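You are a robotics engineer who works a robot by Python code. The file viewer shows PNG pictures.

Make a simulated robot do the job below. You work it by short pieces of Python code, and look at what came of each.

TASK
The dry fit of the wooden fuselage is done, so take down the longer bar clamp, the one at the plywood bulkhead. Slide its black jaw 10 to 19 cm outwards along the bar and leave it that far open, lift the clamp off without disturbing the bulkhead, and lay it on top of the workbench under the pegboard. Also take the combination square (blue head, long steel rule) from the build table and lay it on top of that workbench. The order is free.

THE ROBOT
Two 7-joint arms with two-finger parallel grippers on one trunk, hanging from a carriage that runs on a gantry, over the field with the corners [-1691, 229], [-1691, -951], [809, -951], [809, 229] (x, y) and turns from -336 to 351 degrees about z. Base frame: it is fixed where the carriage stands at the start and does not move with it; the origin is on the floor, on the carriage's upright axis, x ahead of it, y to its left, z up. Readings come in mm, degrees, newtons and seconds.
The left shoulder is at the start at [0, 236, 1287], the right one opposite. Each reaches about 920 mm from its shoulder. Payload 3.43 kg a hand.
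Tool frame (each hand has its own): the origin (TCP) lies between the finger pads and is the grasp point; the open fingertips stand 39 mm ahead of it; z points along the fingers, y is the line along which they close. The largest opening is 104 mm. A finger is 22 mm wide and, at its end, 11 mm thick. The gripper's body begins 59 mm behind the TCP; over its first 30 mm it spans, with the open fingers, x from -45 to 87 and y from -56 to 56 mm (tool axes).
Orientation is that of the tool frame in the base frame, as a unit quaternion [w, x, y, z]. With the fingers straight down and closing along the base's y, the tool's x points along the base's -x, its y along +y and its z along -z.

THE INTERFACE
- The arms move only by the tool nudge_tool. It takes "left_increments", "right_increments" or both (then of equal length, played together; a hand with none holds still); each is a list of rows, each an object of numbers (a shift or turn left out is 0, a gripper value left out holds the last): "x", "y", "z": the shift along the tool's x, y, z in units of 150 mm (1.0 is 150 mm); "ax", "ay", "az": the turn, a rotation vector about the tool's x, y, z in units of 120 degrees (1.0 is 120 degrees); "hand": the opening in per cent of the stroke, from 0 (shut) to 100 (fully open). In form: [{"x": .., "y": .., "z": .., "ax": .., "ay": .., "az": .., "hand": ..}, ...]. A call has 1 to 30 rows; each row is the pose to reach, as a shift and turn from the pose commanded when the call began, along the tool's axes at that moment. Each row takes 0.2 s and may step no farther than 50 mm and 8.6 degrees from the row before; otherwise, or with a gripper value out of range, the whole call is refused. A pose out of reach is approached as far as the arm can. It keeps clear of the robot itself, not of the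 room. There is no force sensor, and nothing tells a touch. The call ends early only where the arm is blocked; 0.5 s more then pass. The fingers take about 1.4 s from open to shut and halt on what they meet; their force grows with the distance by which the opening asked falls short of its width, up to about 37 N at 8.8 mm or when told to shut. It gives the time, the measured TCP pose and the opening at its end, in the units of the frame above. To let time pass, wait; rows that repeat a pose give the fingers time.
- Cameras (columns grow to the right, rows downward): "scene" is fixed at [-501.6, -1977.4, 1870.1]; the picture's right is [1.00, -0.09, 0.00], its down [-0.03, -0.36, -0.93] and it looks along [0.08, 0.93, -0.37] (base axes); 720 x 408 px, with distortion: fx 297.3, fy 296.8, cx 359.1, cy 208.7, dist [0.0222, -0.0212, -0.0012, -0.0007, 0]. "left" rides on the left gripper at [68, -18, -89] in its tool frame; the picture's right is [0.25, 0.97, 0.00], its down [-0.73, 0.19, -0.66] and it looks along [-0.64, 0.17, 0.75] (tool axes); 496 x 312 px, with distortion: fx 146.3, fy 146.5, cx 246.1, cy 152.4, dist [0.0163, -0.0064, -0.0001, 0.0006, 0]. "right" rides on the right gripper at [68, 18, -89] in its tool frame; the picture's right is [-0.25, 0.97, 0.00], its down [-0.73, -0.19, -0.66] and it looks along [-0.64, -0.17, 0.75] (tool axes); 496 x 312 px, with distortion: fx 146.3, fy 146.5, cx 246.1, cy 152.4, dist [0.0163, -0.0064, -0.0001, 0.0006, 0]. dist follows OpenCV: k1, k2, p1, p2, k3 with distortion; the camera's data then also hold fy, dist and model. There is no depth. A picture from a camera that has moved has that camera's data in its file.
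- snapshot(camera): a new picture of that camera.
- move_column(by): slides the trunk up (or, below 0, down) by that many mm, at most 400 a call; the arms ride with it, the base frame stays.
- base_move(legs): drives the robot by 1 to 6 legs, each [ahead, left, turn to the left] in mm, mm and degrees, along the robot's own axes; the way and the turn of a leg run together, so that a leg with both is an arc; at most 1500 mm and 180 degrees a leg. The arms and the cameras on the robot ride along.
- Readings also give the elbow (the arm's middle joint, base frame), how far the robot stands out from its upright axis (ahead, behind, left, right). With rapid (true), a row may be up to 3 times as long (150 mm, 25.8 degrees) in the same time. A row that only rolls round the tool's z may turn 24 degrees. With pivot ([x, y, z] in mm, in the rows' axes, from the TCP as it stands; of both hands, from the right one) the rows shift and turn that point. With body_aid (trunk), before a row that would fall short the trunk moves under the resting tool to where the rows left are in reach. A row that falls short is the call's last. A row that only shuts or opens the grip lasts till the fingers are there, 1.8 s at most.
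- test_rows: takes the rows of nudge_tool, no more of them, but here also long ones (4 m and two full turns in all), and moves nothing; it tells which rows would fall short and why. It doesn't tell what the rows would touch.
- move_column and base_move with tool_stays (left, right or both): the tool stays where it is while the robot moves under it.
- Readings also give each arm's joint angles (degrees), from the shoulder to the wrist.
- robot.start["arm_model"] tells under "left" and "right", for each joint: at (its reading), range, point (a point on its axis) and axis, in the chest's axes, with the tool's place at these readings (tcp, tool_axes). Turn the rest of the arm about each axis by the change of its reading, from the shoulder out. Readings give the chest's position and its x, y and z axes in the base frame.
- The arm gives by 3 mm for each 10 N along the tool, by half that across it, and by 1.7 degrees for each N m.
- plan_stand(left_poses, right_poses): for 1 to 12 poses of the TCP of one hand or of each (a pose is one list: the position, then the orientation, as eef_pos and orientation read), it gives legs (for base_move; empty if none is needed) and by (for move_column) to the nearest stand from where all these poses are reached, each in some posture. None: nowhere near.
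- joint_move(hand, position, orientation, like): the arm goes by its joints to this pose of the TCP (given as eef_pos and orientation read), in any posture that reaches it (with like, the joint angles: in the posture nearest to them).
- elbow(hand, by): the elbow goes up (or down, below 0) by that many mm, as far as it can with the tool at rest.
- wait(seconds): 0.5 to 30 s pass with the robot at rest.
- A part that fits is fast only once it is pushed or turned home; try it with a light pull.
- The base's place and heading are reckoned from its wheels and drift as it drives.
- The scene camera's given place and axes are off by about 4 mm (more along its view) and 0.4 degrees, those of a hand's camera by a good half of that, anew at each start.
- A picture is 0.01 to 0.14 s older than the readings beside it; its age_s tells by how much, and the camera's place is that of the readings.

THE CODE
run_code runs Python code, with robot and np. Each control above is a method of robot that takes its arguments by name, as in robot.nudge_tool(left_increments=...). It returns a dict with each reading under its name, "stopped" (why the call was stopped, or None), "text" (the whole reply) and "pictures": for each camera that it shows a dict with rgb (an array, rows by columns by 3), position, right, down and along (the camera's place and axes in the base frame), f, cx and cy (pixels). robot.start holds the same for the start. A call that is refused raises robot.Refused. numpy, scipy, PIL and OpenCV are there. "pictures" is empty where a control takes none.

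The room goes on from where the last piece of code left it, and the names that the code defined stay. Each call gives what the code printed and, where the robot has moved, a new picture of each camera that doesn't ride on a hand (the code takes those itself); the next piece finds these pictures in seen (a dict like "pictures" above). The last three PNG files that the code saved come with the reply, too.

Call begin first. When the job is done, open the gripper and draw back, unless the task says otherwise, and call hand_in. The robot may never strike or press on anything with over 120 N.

Request:
begin()

```text
The code runs in /workdir/runs/start0.
time_s: 0.0
left_eef_pos: [560.2, 547.5, 1000.8]
left_orientation: [-0.001, 0.0, 1.0, 0.0]
left_width: 104.0
left_joint angles: [29.1, 52.2, -1.8, 60.7, 122.6, 144.6, 93.5]
left_elbow: [240.5, 369.8, 1111.9]
right_eef_pos: [308.8, -259.5, 1000.1]
right_orientation: [0.0, 0.001, 1.0, -0.001]
right_width: 103.7
right_joint angles: [4.4, -59.4, 82.6, 94.8, 105.8, 163.9, 101.4]
right_elbow: [-41.3, -230.5, 1070.6]
trunk travel left (down, up): [-300.0, 340.0]
robot x, y, heading: [-4.2, -3.1, 0.1]
stands out: [611.0, 214.0, 614.0, 326.0]
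chest position: [0.2, 1.1, 1286.1]
chest axes: [[1.0, 0.0, 0.0], [0.0, 1.0, 0.0], [0.0, 0.0, 1.0]]
at 0 s; pictures: scene
```

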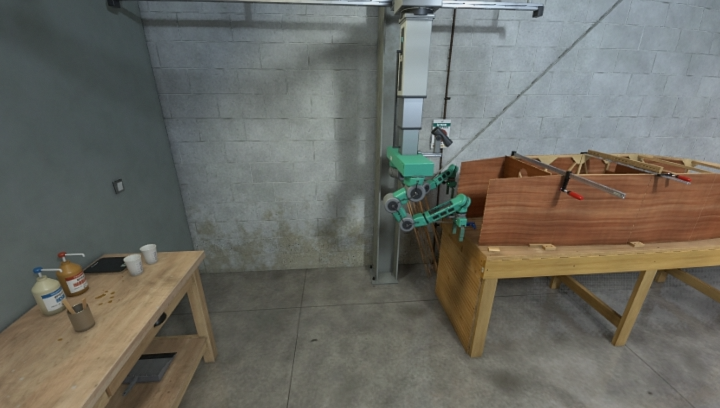

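```python
from PIL import Image
import cv2, os, json
print(os.getcwd())
print({k:(v if k!='pictures' else list(v)) for k,v in robot.start.items()})
def save(pic,name,scale=2,crop=None):
    im=Image.fromarray(pic['rgb'] if isinstance(pic,dict) else pic)
    if crop: im=im.crop(crop)
    im=im.resize((int(im.width*scale),int(im.height*scale)),Image.LANCZOS)
    im.save(name)
S=robot.snapshot(camera='scene'); 
print(S.keys())
print({k:v for k,v in S['pictures']['scene'].items() if k!='rgb'})
save(S['pictures']['scene'],'scene.png',4,(370,110,720,310))
L=robot.snapshot(camera='left')['pictures']['left']; R=robot.snapshot(camera='right')['pictures']['right']
save(L,'L.png',2.5); save(R,'R.png',2.5)
print({k:v for k,v in L.items() if k!='rgb'})
```

```text
/workdir/runs/start0
{'stopped': None, 'text': 'time_s: 0.0\nleft_eef_pos: [560.2, 547.5, 1000.8]\nleft_orientation: [-0.001, 0.0, 1.0, 0.0]\nleft_width: 104.0\nleft_joint angles: [29.1, 52.2, -1.8, 60.7, 122.6, 144.6, 93.5]\nleft_elbow: [240.5, 369.8, 1111.9]\nright_eef_pos: [308.8, -259.5, 1000.1]\nright_orientation: [0.0, 0.001, 1.0, -0.001]\nright_width: 103.7\nright_joint angles: [4.4, -59.4, 82.6, 94.8, 105.8, 163.9, 101.4]\nright_elbow: [-41.3, -230.5, 1070.6]\ntrunk travel left (down, up): [-300.0, 340.0]\nrobot x, y, heading: [-4.2, -3.1, 0.1]\nstands out: [611.0, 214.0, 614.0, 326.0]\nchest position: [0.2, 1.1, 1286.1]\nchest axes: [[1.0, 0.0, 0.0], [0.0, 1.0, 0.0], [0.0, 0.0, 1.0]]', 'time_s': 0.0, 'left_eef_pos': [560.2, 547.5, 1000.8], 'left_orientation': [-0.001, 0.0, 1.0, 0.0], 'left_width': 104.0, 'left_joint angles': [29.1, 52.2, -1.8, 60.7, 122.6, 144.6, 93.5], 'left_elbow': [240.5, 369.8, 1111.9], 'right_eef_pos': [308.8, -259.5, 1000.1], 'right_orientation': [0.0, 0.001, 1.0, -0.001], 'right_width': 103.7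, 'right_joint angles': [4.4, -59.4, 82.6, 94.8, 105.8, 163.9, 101.4], 'right_elbow': [-41.3, -230.5, 1070.6], 'trunk travel left (down, up)': [-300.0, 340.0], 'robot x, y, heading': [-4.2, -3.1, 0.1], 'stands out': [611.0, 214.0, 614.0, 326.0], 'chest position': [0.2, 1.1, 1286.1], 'chest axes': [[1.0, 0.0, 0.0], [0.0, 1.0, 0.0], [0.0, 0.0, 1.0]], 'pictures': ['scene', 'right', 'left'], 'arm_model': {'left': {'at': [29.14, 52.23, -1.77, 60.72, 122.61, 144.58, 93.46], 'range': [[-107.0, 107.0], [-66.0, 124.0], [-26.0, 95.0], [2.0, 147.0], [-164.0, 164.0], [-164.0, 164.0], [-172.0, 172.0]], 'point': [[0.0, 235.9, 102.8], [0.0, 235.9, 0.0], [111.6, 298.1, -99.0], [241.4, 370.5, -173.0], [351.4, 431.8, -164.5], [560.0, 548.1, -72.0], [560.0, 548.1, -142.0]], 'axis': [[0.0, 0.0, 1.0], [0.4869, -0.8734, 0.0], [0.4869, -0.8734, 0.0], [0.4869, -0.8734, 0.0], [-0.8144, -0.454, -0.3613], [-0.8648, 0.0521, 0.4994], [-0.0008, 0.0004, 1.0]], 'slides': [False, False, False, False, False, False, False], 'tcp': [560.1, 548.0, -286.4], 'tool_axes': [[-1.0, -0.0005, -0.0008], [-0.0005, 1.0, -0.0004], [0.0008, -0.0004, -1.0]]}, 'right': {'at': [4.4, -59.35, 82.6, 94.8, 105.82, 163.86, 101.42], 'range': [[-107.0, 107.0], [-66.0, 124.0], [-26.0, 95.0], [2.0, 147.0], [-164.0, 164.0], [-164.0, 164.0], [-172.0, 172.0]], 'point': [[0.0, -235.9, 102.8], [0.0, -235.9, 0.0], [-138.7, -225.2, -82.4], [-40.7, -232.8, -216.2], [82.9, -242.3, -192.6], [308.3, -259.6, -72.2], [308.3, -259.6, -142.2]], 'axis': [[0.0, 0.0, -1.0], [-0.0767, -0.9971, 0.0], [-0.0767, -0.9971, 0.0], [-0.0767, -0.9971, 0.0], [0.8799, -0.0677, 0.4702], [0.8488, 0.1715, -0.5001], [0.0001, 0.0, -1.0]], 'slides': [False, False, False, False, False, False, False], 'tcp': [308.3, -259.6, -286.7], 'tool_axes': [[-1.0, 0.0, -0.0001],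 [0.0, 1.0, 0.0], [0.0001, 0.0, -1.0]]}}}
dict_keys(['stopped', 'text', 'taken', 'pictures'])
{'position': array([ -501.6, -1977.4,  1870.1]), 'right': array([ 0.9961, -0.0886,  0.    ]), 'down': array([-0.0324, -0.364 , -0.9308]), 'along': array([ 0.0825,  0.9272, -0.3655]), 'f': 297.3, 'cx': 359.1, 'cy': 208.7, 'fy': 296.8, 'dist': array([ 0.0222, -0.0212, -0.0012, -0.0007,  0.    ]), 'model': 'radial', 'age_s': 0.031}
{'position': array([ 491.2,  530.5, 1088.9]), 'right': array([-0.2535,  0.9674, -0.0011]), 'down': array([0.7284, 0.1916, 0.6578]), 'along': array([ 0.6365,  0.1659, -0.7532]), 'f': 146.3, 'cx': 246.1, 'cy': 152.4, 'fy': 146.5, 'dist': array([ 0.0163, -0.0064, -0.0001,  0.0006,  0.    ]), 'model': 'radial', 'age_s': 0.022}
at 0 s; pictures: scene.png, L.png, R.png
```

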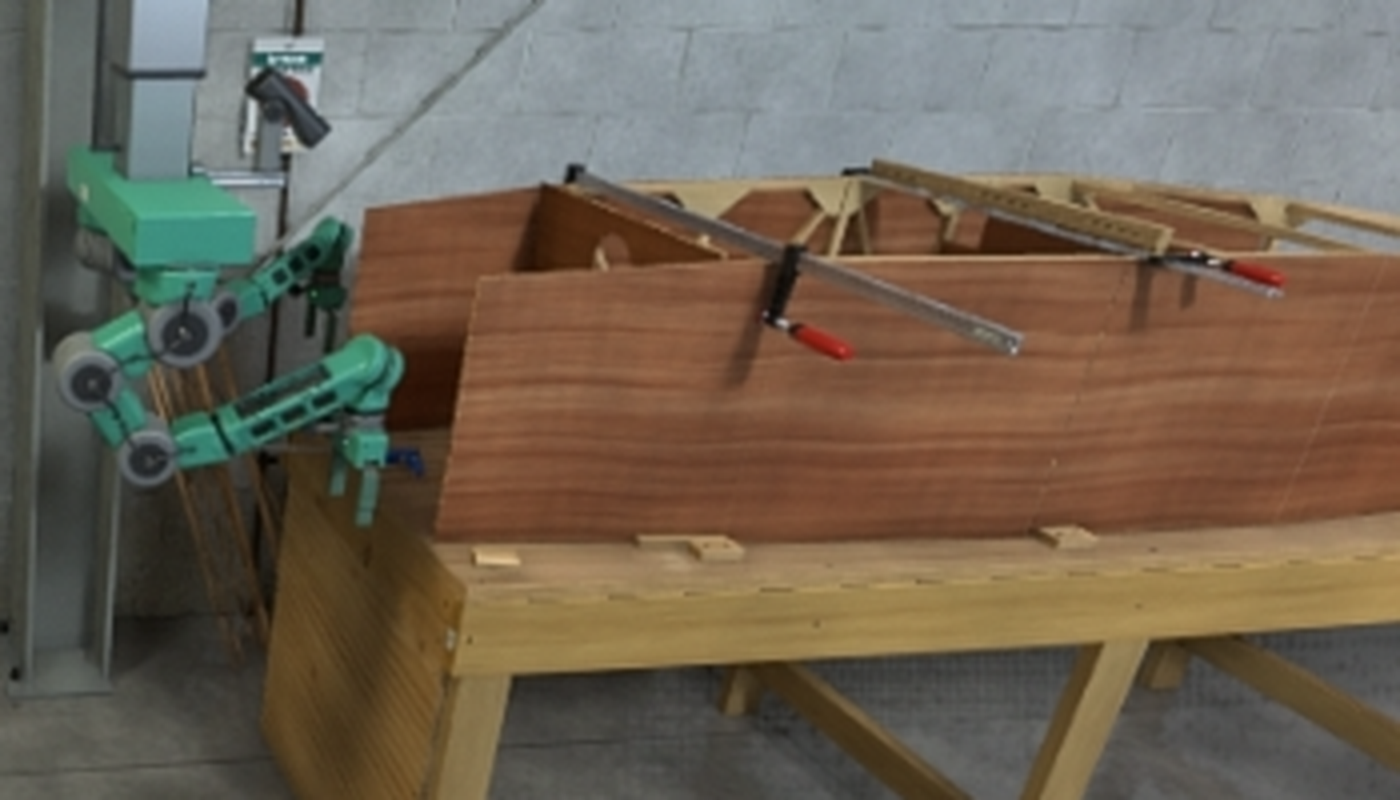

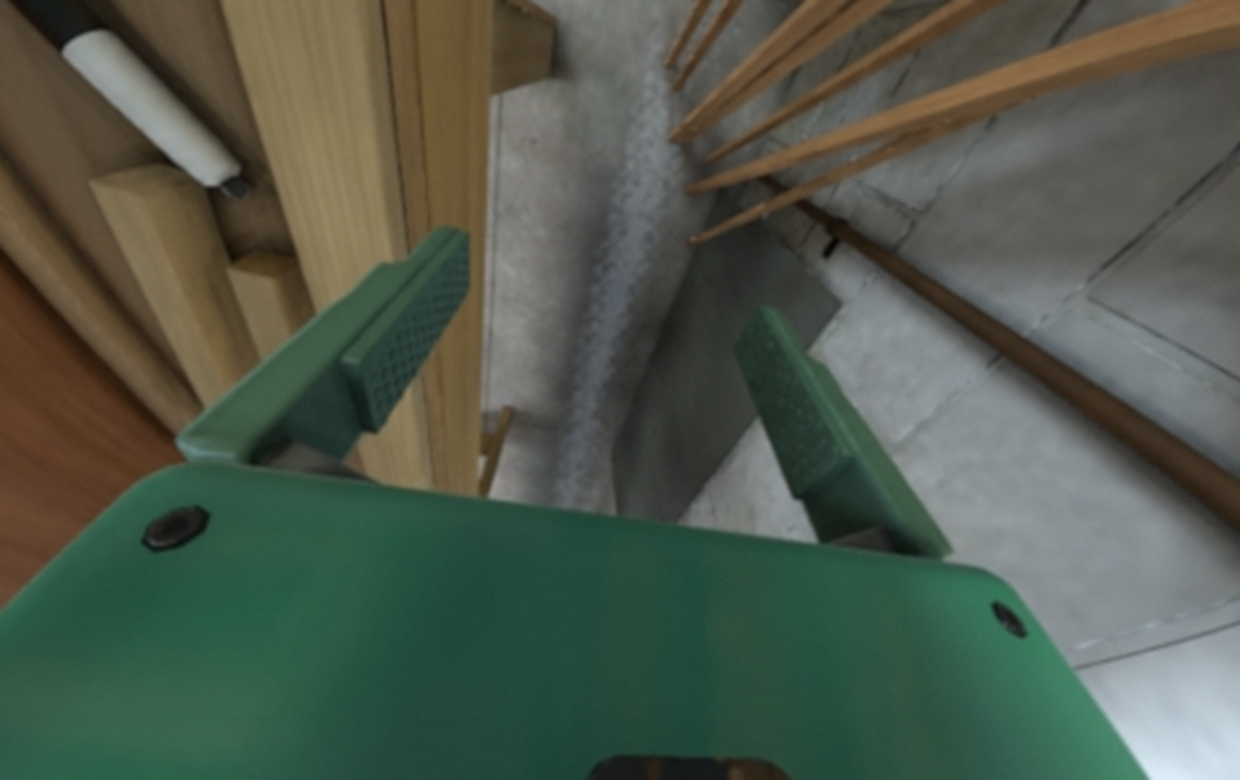

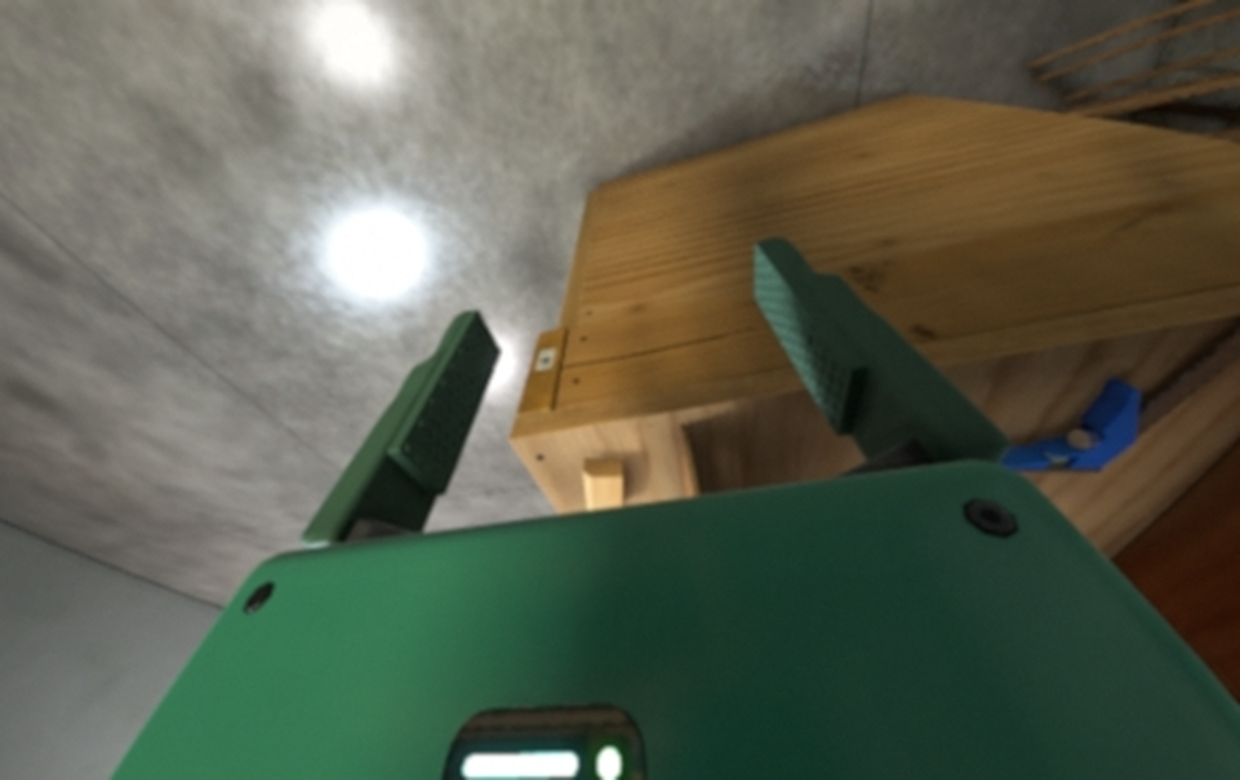

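```python
from scipy.spatial.transform import Rotation as Rot
np.set_printoptions(precision=1,suppress=True,linewidth=150)
def K(p): return np.array([[p['f'],0,p['cx']],[0,p.get('fy',p['f']),p['cy']],[0,0,1.]])
def Rc(p): return np.array([p['right'],p['down'],p['along']],float)
def ray(p,u,v):
    x=cv2.undistortPoints(np.array([[[u,v]]],float),K(p),np.array(p['dist'],float))[0,0]
    d=Rc(p).T@np.array([x[0],x[1],1.]); return np.array(p['position'],float),d/np.linalg.norm(d)
def onpl(p,u,v,val,ax=2):
    o,d=ray(p,u,v); return o+d*(val-o[ax])/d[ax]
def proj(p,X):
    X=np.atleast_2d(np.array(X,float)); c=(X-p['position'])@Rc(p).T
    uv,_=cv2.projectPoints(c,np.zeros(3),np.zeros(3),K(p),np.array(p['dist'],float)); return uv[:,0]
def tri(*obs):
    A=np.zeros((3,3));b=np.zeros(3);rs=[]
    for p,u,v in obs:
        o,d=ray(p,u,v);M=np.eye(3)-np.outer(d,d);A+=M;b+=M@o;rs.append((o,M))
    X=np.linalg.solve(A,b); return X,[round(float(np.linalg.norm(M@(X-o))),1) for o,M in rs]
S0=S['pictures']['scene']; L0=L; R0=R
def sc(u,v): return (370+u/4-0.5+0.125,110+v/4-0.5+0.125)
print('table near corner', tri((S0,*sc(463,588)),(R0,511/2.5,440/2.5)))
print('table foot', onpl(S0,472,357,0), onpl(S0,436,295,0),onpl(R0,590/2.5,192/2.5,0),onpl(R0,912/2.5,96/2.5,0))
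print('square', tri((S0,*sc(410,460)),(R0,1110/2.5,440/2.5)))
print('wall',onpl(S0,205,273,0),onpl(S0,370,266,0))
print('bench leg', onpl(S0,210,361,0))
for z in (800,850,900):
    print(z,[onpl(S0,*q,z) for q in [(204,251),(101,255),(70,407),(0,333)]])
save(S0,'scene.png',4,(0,200,260,408))
```

```text
table near corner (array([ 452.7, -390. ,  885.4]), [0.5, 0.5])
table foot [ 498.5 -371.2    0. ] [470.1 371.5   0. ] [ 482.  -376.9    0. ] [479.7 411.1   0. ]
square (array([598.9, 119.3, 874.2]), [0.8, 0.8])
wall [-1947.5   974.8     0. ] [-114.7  950.9    0. ]
bench leg [-1459.   -231.4     0. ]
800 [array([-1445.2,     3.3,   800. ]), array([-2140.3,     6.3,   800. ]), array([-1488.1, -1153. ,   800. ]), array([-2124. ,  -749.3,   800. ])]
850 [array([-1401.1,   -89.2,   850. ]), array([-2063.7,   -86.4,   850. ]), array([-1442. , -1191.5,   850. ]), array([-2048.2,  -806.7,   850. ])]
900 [array([-1357. ,  -181.8,   900. ]), array([-1987.1,  -179.1,   900. ]), array([-1395.9, -1230. ,   900. ]), array([-1972.4,  -864.1,   900. ])]
at 0 s; pictures: scene.png
```

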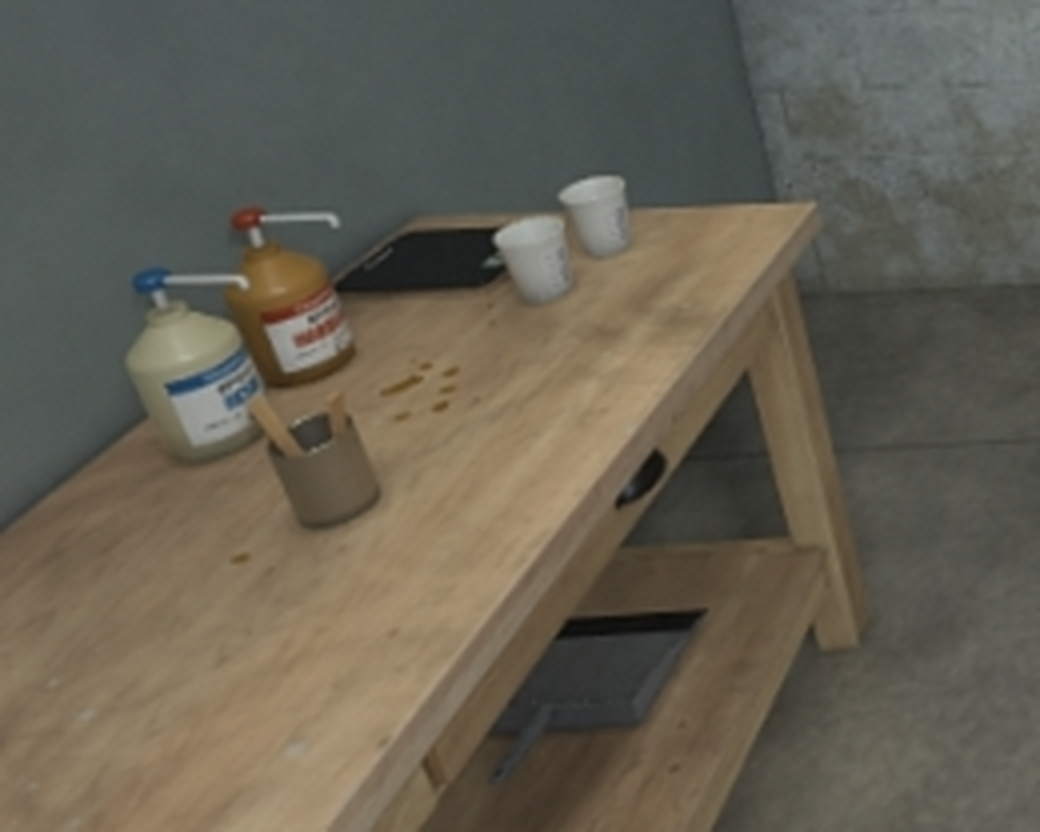

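```python
ST={'r':robot.start}
def upd(r):
    if 'left_eef_pos' in r: ST['r']=r
    if r.get('stopped'): print('STOPPED:',r['stopped'])
    return r
def q2R(q): return Rot.from_quat([q[1],q[2],q[3],q[0]]).as_matrix()
def R2q(R): 
    q=Rot.from_matrix(R).as_quat(); return [float(q[3]),float(q[0]),float(q[1]),float(q[2])]
def pose(h): r=ST['r']; return np.array(r[h+'_eef_pos'],float),q2R(r[h+'_orientation'])
def show():
    r=ST['r']
    for h in('left','right'):
        p,R=pose(h); print(h,p,'z',np.round(R[:,2],3).tolist(),'y',np.round(R[:,1],3).tolist(),'w',r[h+'_width'],'q',r[h+'_joint angles'],'elb',r[h+'_elbow'])
    print('base',r['robot x, y, heading'],'chest',r['chest position'],'trunk',r['trunk travel left (down, up)'],'t',r['time_s'])
def mkR(z,y=None,x=None):
    z=np.array(z,float);z/=np.linalg.norm(z)
    if y is not None:
        y=np.array(y,float);y=y-z*(y@z);y/=np.linalg.norm(y);x=np.cross(y,z)
    else:
        x=np.array(x,float);x=x-z*(x@z);x/=np.linalg.norm(x);y=np.cross(z,x)
    return np.column_stack([x,y,z])
def rows_to(h,p=None,R=None,step=40,astep=7,n=None,hand=None,frm=None):
    p0,R0=frm if frm is not None else pose(h)
    p=p0 if p is None else np.array(p,float); R=R0 if R is None else R
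    d=R0.T@(p-p0); rv=Rot.from_matrix(R0.T@R).as_rotvec(degrees=True)
    if n is None: n=max(1,int(np.ceil(max(np.linalg.norm(d)/step,np.linalg.norm(rv)/astep))))
    rows=[]
    for i in range(1,n+1):
        s=i/n; row=dict(zip(('x','y','z','ax','ay','az'),[float(a) for a in list(d*s/150)+list(rv*s/120)]))
        if hand is not None: row['hand']=hand
        rows.append(row)
    return rows
def test(h,p=None,R=None):
    rows=rows_to(h,p,R,n=10); r=robot.test_rows(**{h+'_increments':rows}); print(r['text']); return r
def mv(h,p=None,R=None,step=40,astep=7,hand=None,**kw):
    p0,R0=pose(h); p=p0 if p is None else np.array(p,float); R=R0 if R is None else R
    while True:
        rows=rows_to(h,p,R,step,astep,hand=hand)
        r=upd(robot.nudge_tool(**{h+'_increments':rows[:30]},**kw))
        if len(rows)<=30 or r.get('stopped'): break
    p1,R1=pose(h); e=np.linalg.norm(p1-p); a=np.degrees(Rot.from_matrix(R1.T@R).magnitude())
    if e>3 or a>1.5: print('mv',h,'err',p1-p,round(a,1)); print(r['text'][-300:])
    return r
def grip(h,pct,n=1):
    r=upd(robot.nudge_tool(**{h+'_increments':[{'hand':pct}]*n})); print(h,'width',r[h+'_width']); return r
def snap(c): return robot.snapshot(camera=c)['pictures'][c]
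r=upd(robot.move_column(by=330)); show()
L1=snap('left');R1=snap('right'); save(L1,'L.png',2.5); save(R1,'R.png',2.5)
```

```text
left [ 560.2  548.7 1330.3] z [-0.002, 0.0, -1.0] y [0.0, 1.0, 0.0] w 104.0 q [29.1, 51.9, -1.0, 60.1, 122.7, 144.4, 93.6] elb [240.9, 368.0, 1445.0]
right [ 309.2 -259.6 1329.3] z [-0.0, -0.002, -1.0] y [0.002, 1.0, -0.002] w 103.7 q [4.4, -59.3, 82.5, 94.9, 105.9, 163.8, 101.5] elb [-41.0, -235.3, 1399.6]
base [-4.2, -3.1, 0.1] chest [-1.7, 0.9, 1615.0] trunk [-630.0, 10.0] t 4.6
at 5 s; pictures: scene, L.png, R.png
```

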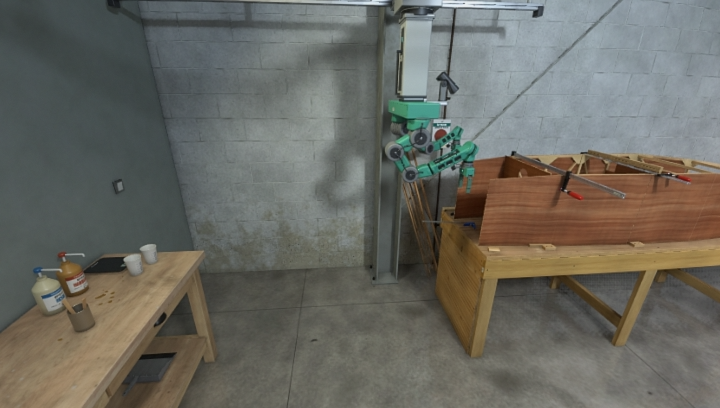

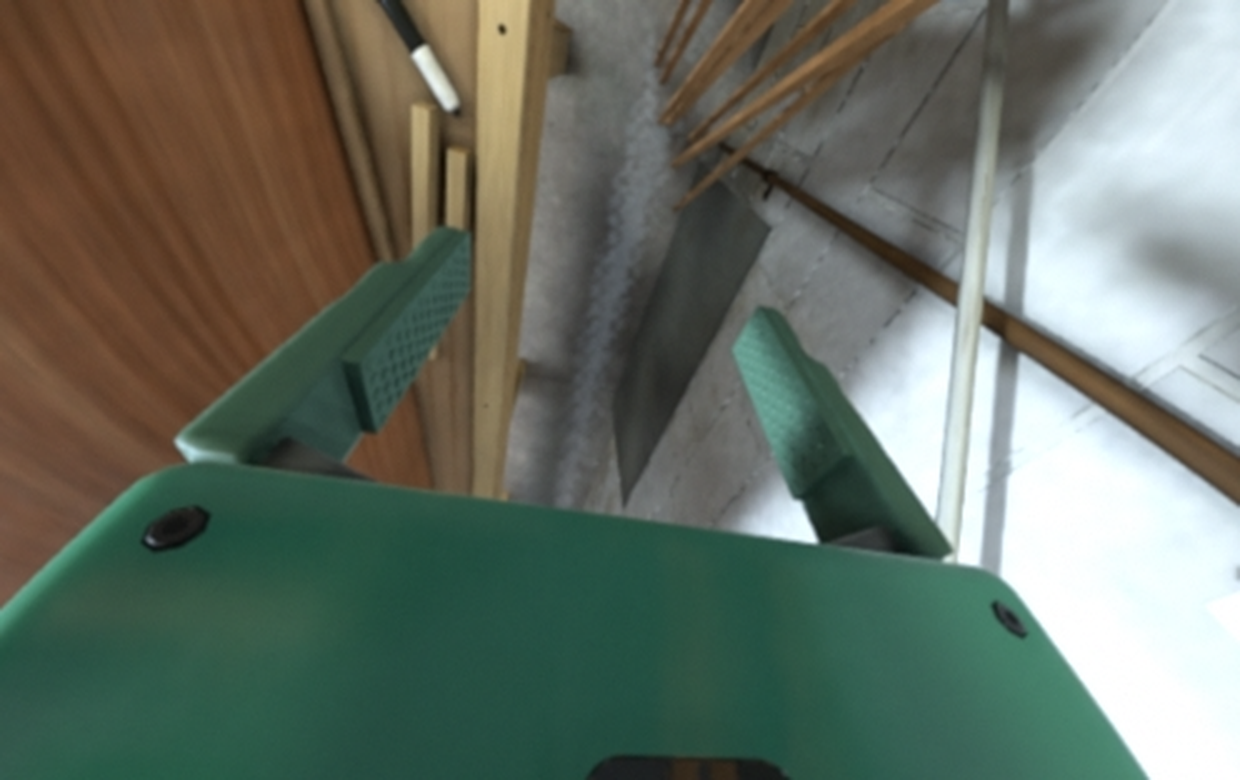

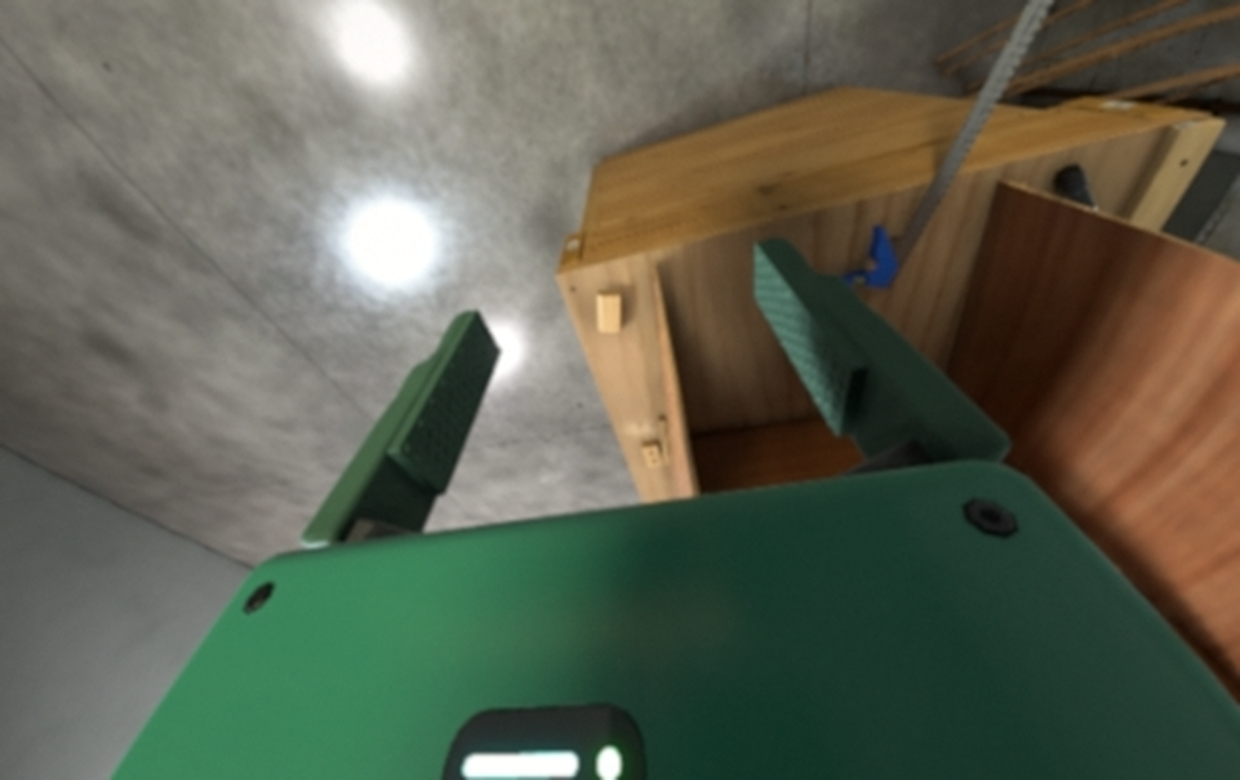

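```python
AM=robot.start['arm_model']
def fk(h,q,full=False):
    m=AM[h]; R=np.eye(3); t=np.zeros(3); pts=[];axs=[]
    for i in range(7):
        a=np.array(m['axis'][i]);a=a/np.linalg.norm(a);p=np.array(m['point'][i])
        pts.append(R@p+t);axs.append(R@a)
        Ri=Rot.from_rotvec(a*np.radians(q[i]-m['at'][i])).as_matrix()
        t=R@(p-Ri@p)+t; R=R@Ri
    P=R@np.array(m['tcp'])+t; Rt=R@np.array(m['tool_axes']).T
    return (P,Rt,np.array(pts),np.array(axs)) if full else (P,Rt)
for h in('left','right'):
    P,Rt=fk(h,ST['r'][h+'_joint angles']); print(P+ST['r']['chest position'],pose(h)[0])
print('far side front bottom',onpl(R1,998/2.5,182/2.5,880),'near',onpl(R1,657/2.5,262/2.5,880),onpl(S0,*sc(436,540),880))
print('tops',onpl(S0,*sc(365,210),290,1),onpl(S0,*sc(478,277),-260,1))
print('clamp',onpl(S0,*sc(575,170),330,1),onpl(S0,*sc(795,250),-300,1))
print('rule',onpl(R1,1040/2.5,0,895),onpl(R1,900/2.5,260/2.5,895))
mv('left',[300,520,1400]); mv('left',[300,260,1400]); show()
L2=snap('left'); save(L2,'L.png',2.5)
```

```text
[ 558.5  548.6 1327.9] [ 560.2  548.7 1330.3]
[ 306.7 -258.6 1328.4] [ 309.2 -259.6 1329.3]
far side front bottom [484.6 213.8 880. ] near [ 477.3 -238.6  880. ] [ 488.8 -222.   880. ]
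tops [ 515.3  290.  1347.2] [ 464.2 -260.  1364.1]
clamp [ 963.5  330.  1410.7] [ 945.  -300.  1405.5]
rule [301.5 177.5 895. ] [558.6 105.3 895. ]
mv left err [ 51.9   4.4 -14.7] 0.1
9.6]
left joints allow a turn about the tool's z of: [240.0, -100.0]
trunk travel left (down, up): [-630.0, 10.0]
robot x, y, heading: [-4.2, -3.1, 0.1]
stands out: [412.0, 214.0, 591.0, 325.0]
chest position: [-1.6, 0.9, 1615.0]
chest axes: [[1.0, -0.0001, 0.0], [0.0001, 1.0, 0.0], [0.0, 0.0, 1.0]]
mv left err [ 50.7 255.2 -16.1] 0.8
ft joints allow a turn about the tool's z of: [240.0, -100.0]
trunk travel left (down, up): [-630.0, 10.0]
robot x, y, heading: [-4.2, -3.1, 0.1]
stands out: [409.0, 214.0, 581.0, 325.0]
chest position: [-1.6, 1.0, 1615.0]
chest axes: [[1.0, 0.0, 0.0001], [0.0, 1.0, 0.0002], [-0.0001, -0.0002, 1.0]]
left [ 350.7  515.2 1383.9] z [0.012, 0.008, -1.0] y [-0.0, 1.0, 0.008] w 104.0 q [38.5, -24.5, 94.3, 49.2, 105.0, 164.8, 66.5] elb [79.9, 295.9, 1449.1]
right [ 309.3 -259.3 1329.6] z [-0.0, -0.002, -1.0] y [0.002, 1.0, -0.002] w 103.7 q [4.4, -59.4, 82.6, 94.8, 105.9, 163.8, 101.5] elb [-41.0, -235.3, 1399.6]
base [-4.2, -3.1, 0.1] chest [-1.6, 1.0, 1615.0] trunk [-630.0, 10.0] t 7.1
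at 7 s; pictures: scene, L.png
```

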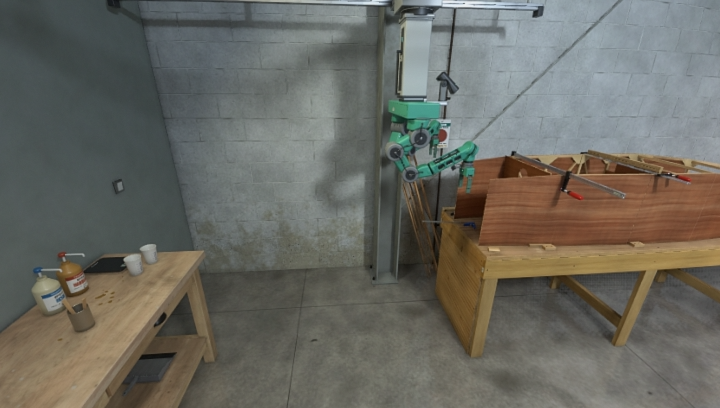

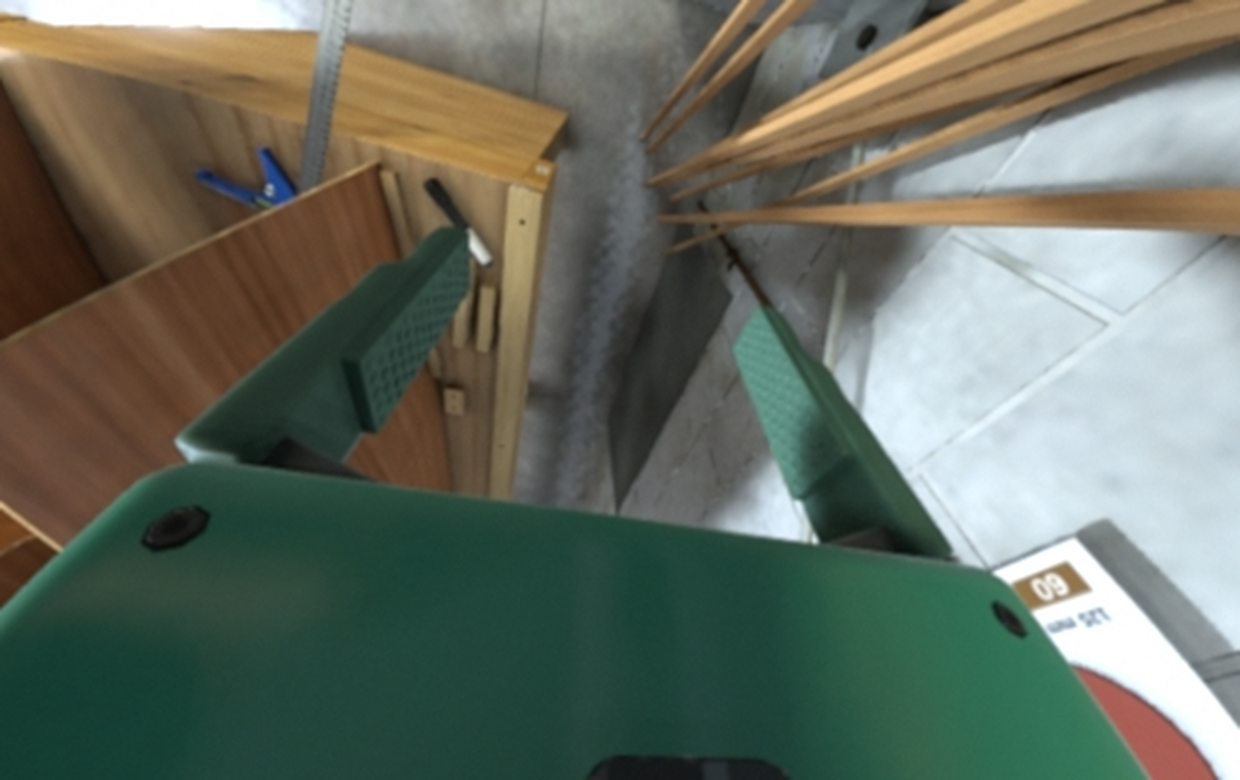

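```python
print(ST['r']['text'])
r=upd(robot.base_move(legs=[[-500,-400,0]])); show()
def B():
    x,y,a=ST['r']['robot x, y, heading']; return np.array([x,y,0.]),Rot.from_euler('z',a,degrees=True).as_matrix()
def pitchR(pitch,yaw=0):  # fingers down, then pitched forward
    return Rot.from_euler('z',yaw,degrees=True).as_matrix()@Rot.from_euler('y',-pitch,degrees=True).as_matrix()@np.diag([-1.,1,-1])
b,Rb=B()
test('left',b+[520,260,1480],pitchR(50))
test('right',b+[520,-260,1480],pitchR(50))
```

```text
time_s: 7.1
left_eef_pos: [350.7, 515.2, 1383.9]
left_orientation: [0.006, 0.0, 1.0, 0.004]
left_width: 104.0
left_joint angles: [38.5, -24.5, 94.3, 49.2, 105.0, 164.8, 66.5]
left_elbow: [79.9, 295.9, 1449.1]
left hand out of reach, approached as far as the arm can: row 1 (row 1: joint 3, 6 at its end (1 is at the shoulder); short by 29.0 mm and 0.0 degrees)
right_eef_pos: [309.3, -259.3, 1329.6]
right_orientation: [0.0, 0.001, 1.0, -0.001]
right_width: 103.7
right_joint angles: [4.4, -59.4, 82.6, 94.8, 105.9, 163.8, 101.5]
right_elbow: [-41.0, -235.3, 1399.6]
left joints allow a turn about the tool's z of: [240.0, -100.0]
trunk travel left (down, up): [-630.0, 10.0]
robot x, y, heading: [-4.2, -3.1, 0.1]
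stands out: [409.0, 214.0, 581.0, 325.0]
chest position: [-1.6, 1.0, 1615.0]
chest axes: [[1.0, 0.0, 0.0001], [0.0, 1.0, 0.0002], [-0.0001, -0.0002, 1.0]]
left [-155.   114.8 1384.6] z [0.012, 0.01, -1.0] y [0.004, 1.0, 0.01] w 104.0 q [38.6, -24.4, 94.3, 49.1, 105.0, 164.8, 66.5] elb [-427.4, -104.7, 1451.3]
right [-200.6 -660.6 1329.7] z [0.002, -0.0, -1.0] y [0.002, 1.0, 0.0] w 103.7 q [4.4, -59.4, 82.6, 94.9, 105.9, 163.8, 101.5] elb [-549.4, -633.1, 1400.5]
base [-507.5, -402.0, -0.4] chest [-507.2, -399.5, 1616.6] trunk [-630.0, 10.0] t 10.6
every row is in reach
every row is in reach
at 11 s; pictures: scene
```

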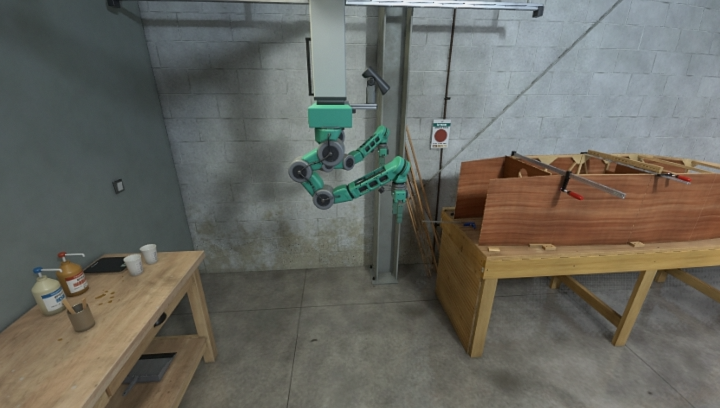

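```python
mv('left',b+[520,260,1480],pitchR(50)); mv('right',b+[520,-260,1480],pitchR(50)); show()
def saveu(p,name,scale=2.5): 
    im=Image.fromarray(p['rgb'][::-1,::-1].copy()); im.resize((int(im.width*scale),int(im.height*scale)),Image.LANCZOS).save(name)
L3=snap('left');R3=snap('right'); saveu(L3,'L.png')
r=upd(robot.base_move(legs=[[0,0,-90]])); 
L4=snap('left');R4=snap('right'); saveu(L4,'L4.png'); saveu(R4,'R4.png'); show()
```

```text
left [  13.1 -141.9 1480.8] z [0.767, -0.003, -0.642] y [0.003, 1.0, -0.001] w 104.0 q [4.0, -13.4, 51.6, 103.4, 146.7, 111.8, 141.2] elb [-414.5, -157.1, 1345.2]
right [  10.8 -663.4 1478.5] z [0.767, -0.001, -0.642] y [0.002, 1.0, 0.001] w 103.7 q [4.2, -13.6, 52.2, 103.1, 146.7, 111.9, 140.9] elb [-416.3, -640.2, 1345.1]
base [-507.2, -401.8, -0.4] chest [-507.6, -398.0, 1607.8] trunk [-625.0, 15.0] t 15.3
left [-261.6 -924.1 1480. ] z [-0.021, -0.767, -0.641] y [1.0, -0.025, -0.003] w 104.0 q [4.0, -13.4, 51.7, 103.4, 146.6, 111.8, 141.2] elb [-266.5, -495.8, 1344.1]
right [-782.  -910.1 1478.9] z [-0.017, -0.766, -0.643] y [1.0, -0.024, 0.002] w 103.7 q [4.2, -13.7, 52.2, 103.1, 146.7, 111.9, 140.9] elb [-751.2, -484.5, 1347.4]
base [-509.7, -398.6, -91.6] chest [-507.6, -398.0, 1607.8] trunk [-620.0, 20.0] t 19.6
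at 20 s; pictures: scene, L.png, L4.png, R4.png
```

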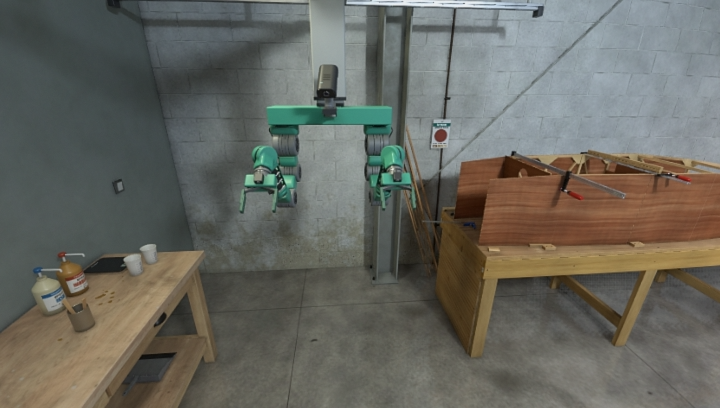

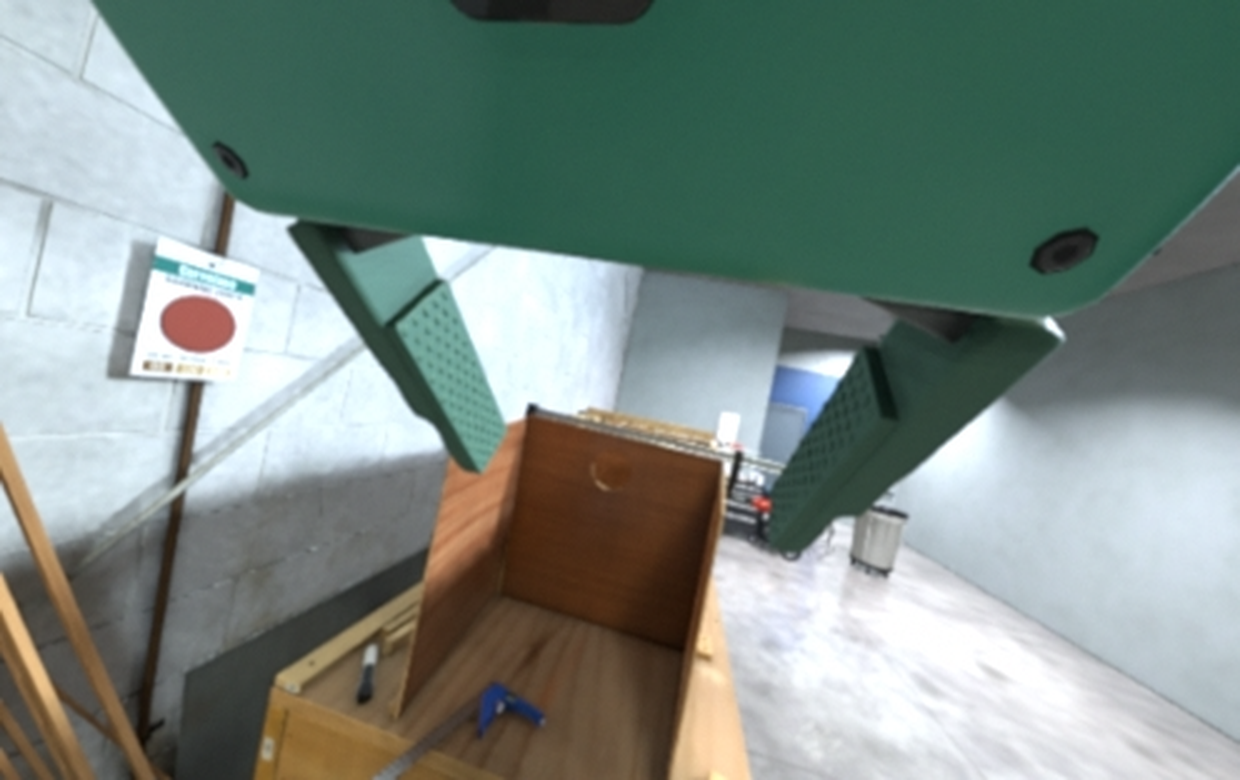

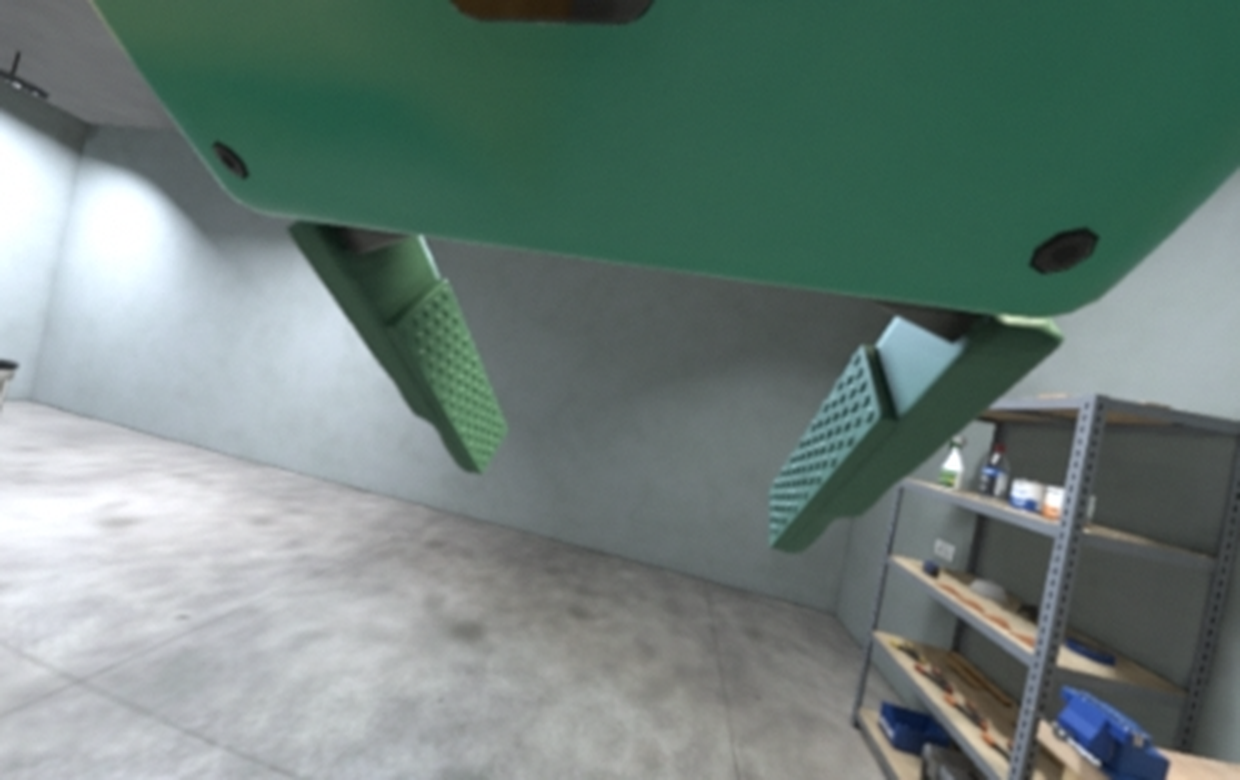

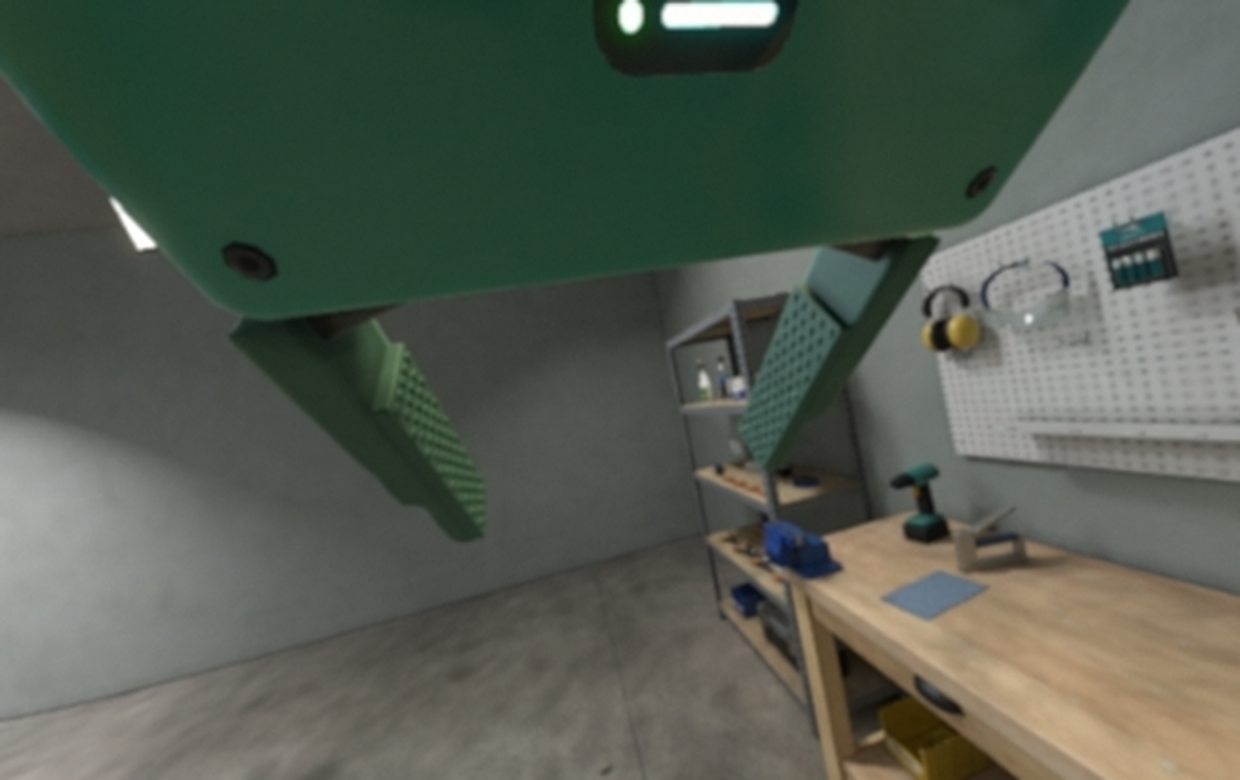

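```python
r=upd(robot.base_move(legs=[[300,0,0],[0,0,-65]])); 
L5=snap('left');R5=snap('right'); saveu(L5,'L4.png'); saveu(R5,'R4.png'); show()
```

```text
left [ -889.3 -1142.8  1479.1] z [-0.705, -0.303, -0.641] y [0.397, -0.918, -0.002] w 104.0 q [3.9, -13.4, 51.7, 103.4, 146.5, 111.8, 141.2] elb [-505.4, -957.0, 1344.9]
right [-1094.1  -662.7  1480.4] z [-0.703, -0.305, -0.643] y [0.398, -0.918, 0.0] w 103.7 q [4.2, -13.7, 52.2, 103.2, 146.8, 111.9, 140.9] elb [-695.8, -509.2, 1346.6]
base [-515.5, -699.0, -156.8] chest [-515.5, -698.0, 1605.9] trunk [-620.0, 20.0] t 24.3
at 24 s; pictures: scene, L4.png, R4.png
```

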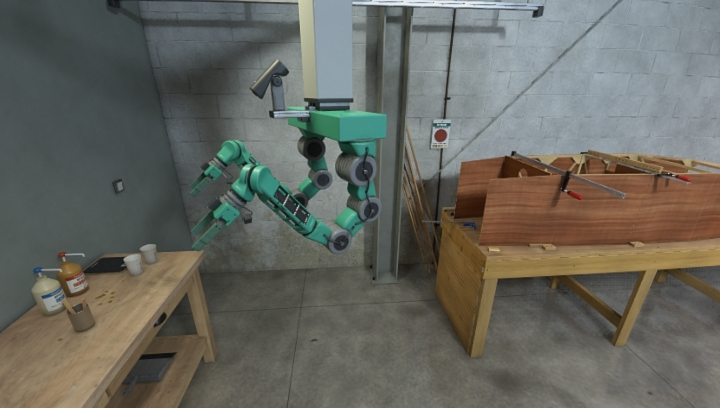

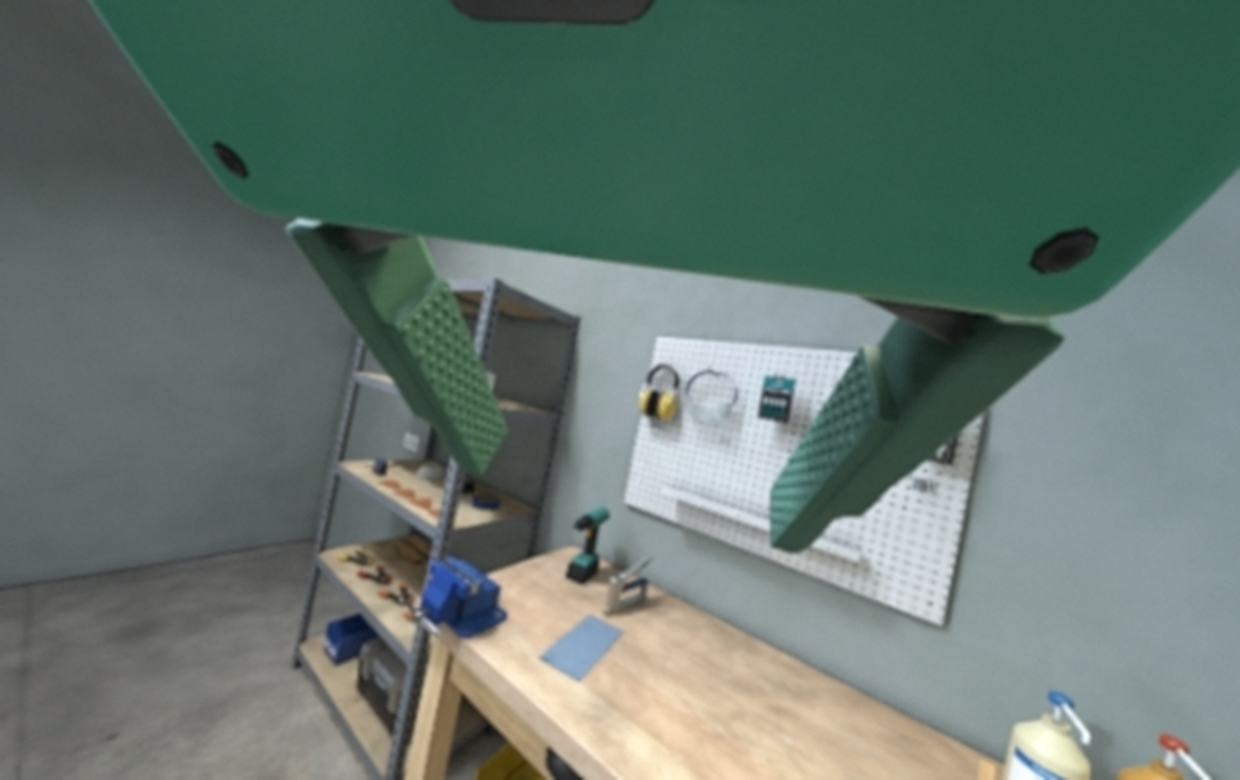

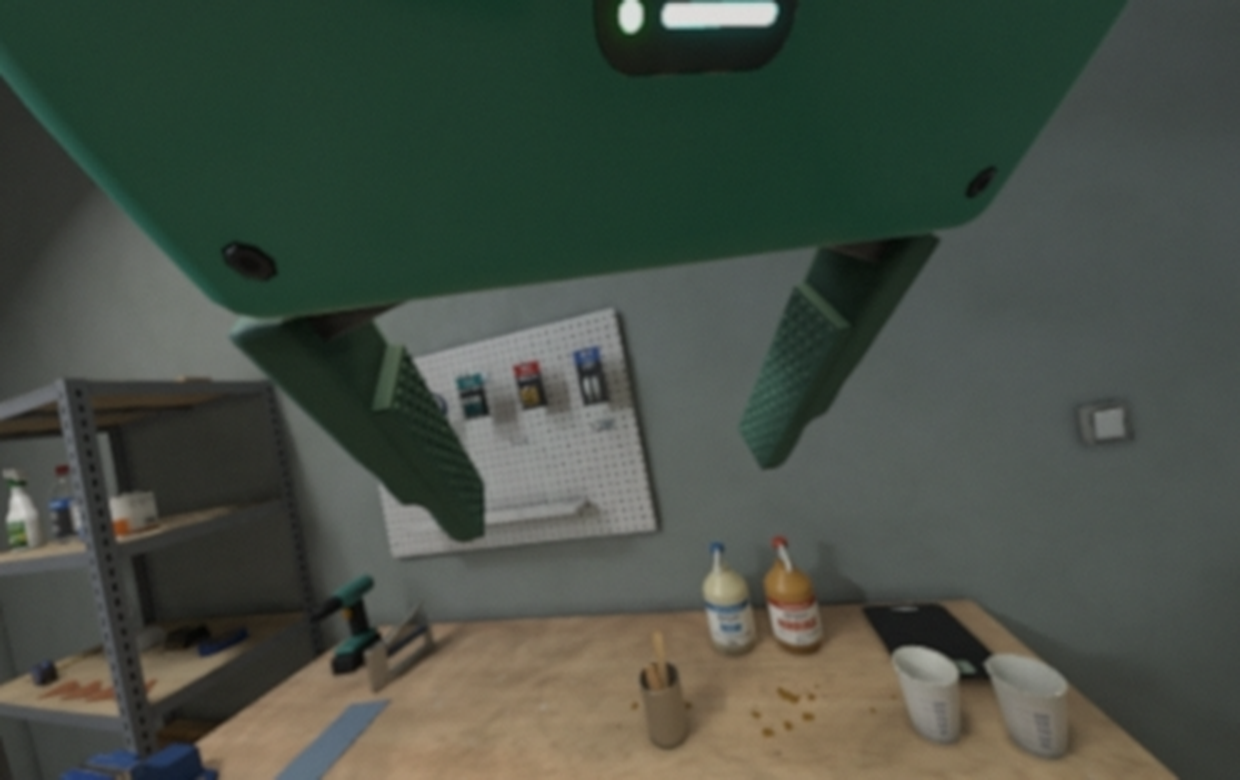

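```python
b,Rb=B()
mv('left',b+Rb@[580,260,1480],Rb@pitchR(15)); mv('right',b+Rb@[580,-260,1480],Rb@pitchR(15))
L6=snap('left');R6=snap('right'); saveu(L6,'L4.png'); saveu(R6,'R4.png'); show()
def U(u,v,s=2.5): return (495-((u+0.5)/s-0.5),311-((v+0.5)/s-0.5))
def N(u,v,s=2.5): return ((u+0.5)/s-0.5,(v+0.5)/s-0.5)
def sb(u,v): return ((u+.5)/4-.5,200+(v+.5)/4-.5)
print(tri((S0,*sb(410,218)),(R5,*U(972,600))))
print(tri((S0,*sb(400,385)),(R5,*U(789,695))))
print(tri((L5,*U(589,615)),(R5,*U(350,704)),(R4,*U(938,572))))
print(tri((L5,*U(623,631)),(R5,*U(390,700)),(R4,*U(988,587))))
```

```text
left [ -945.6 -1167.2  1480.7] z [-0.234, -0.103, -0.967] y [0.395, -0.918, 0.002] w 104.0 q [2.6, 18.1, 66.2, 45.8, 114.8, 154.7, 111.9] elb [-615.9, -1008.4, 1476.3]
right [-1150.7  -689.2  1479.3] z [-0.236, -0.103, -0.966] y [0.397, -0.918, 0.001] w 103.7 q [2.7, 17.8, 66.4, 46.0, 115.2, 154.5, 112.1] elb [-810.2, -554.2, 1475.0]
base [-515.5, -699.0, -156.9] chest [-515.3, -698.0, 1605.9] trunk [-620.0, 20.0] t 27.5
(array([-1992.6,  -154.3,   880.9]), [13.3, 13.3])
(array([-1705.7,  -607.5,   889.2]), [7.8, 7.8])
(array([-1669.6, -1622.8,   875.9]), [2.3, 7.1, 5.6])
(array([-1684.9, -1517.9,   877.4]), [1.8, 3.6, 3.3])
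at 28 s; pictures: scene, L4.png, R4.png
```

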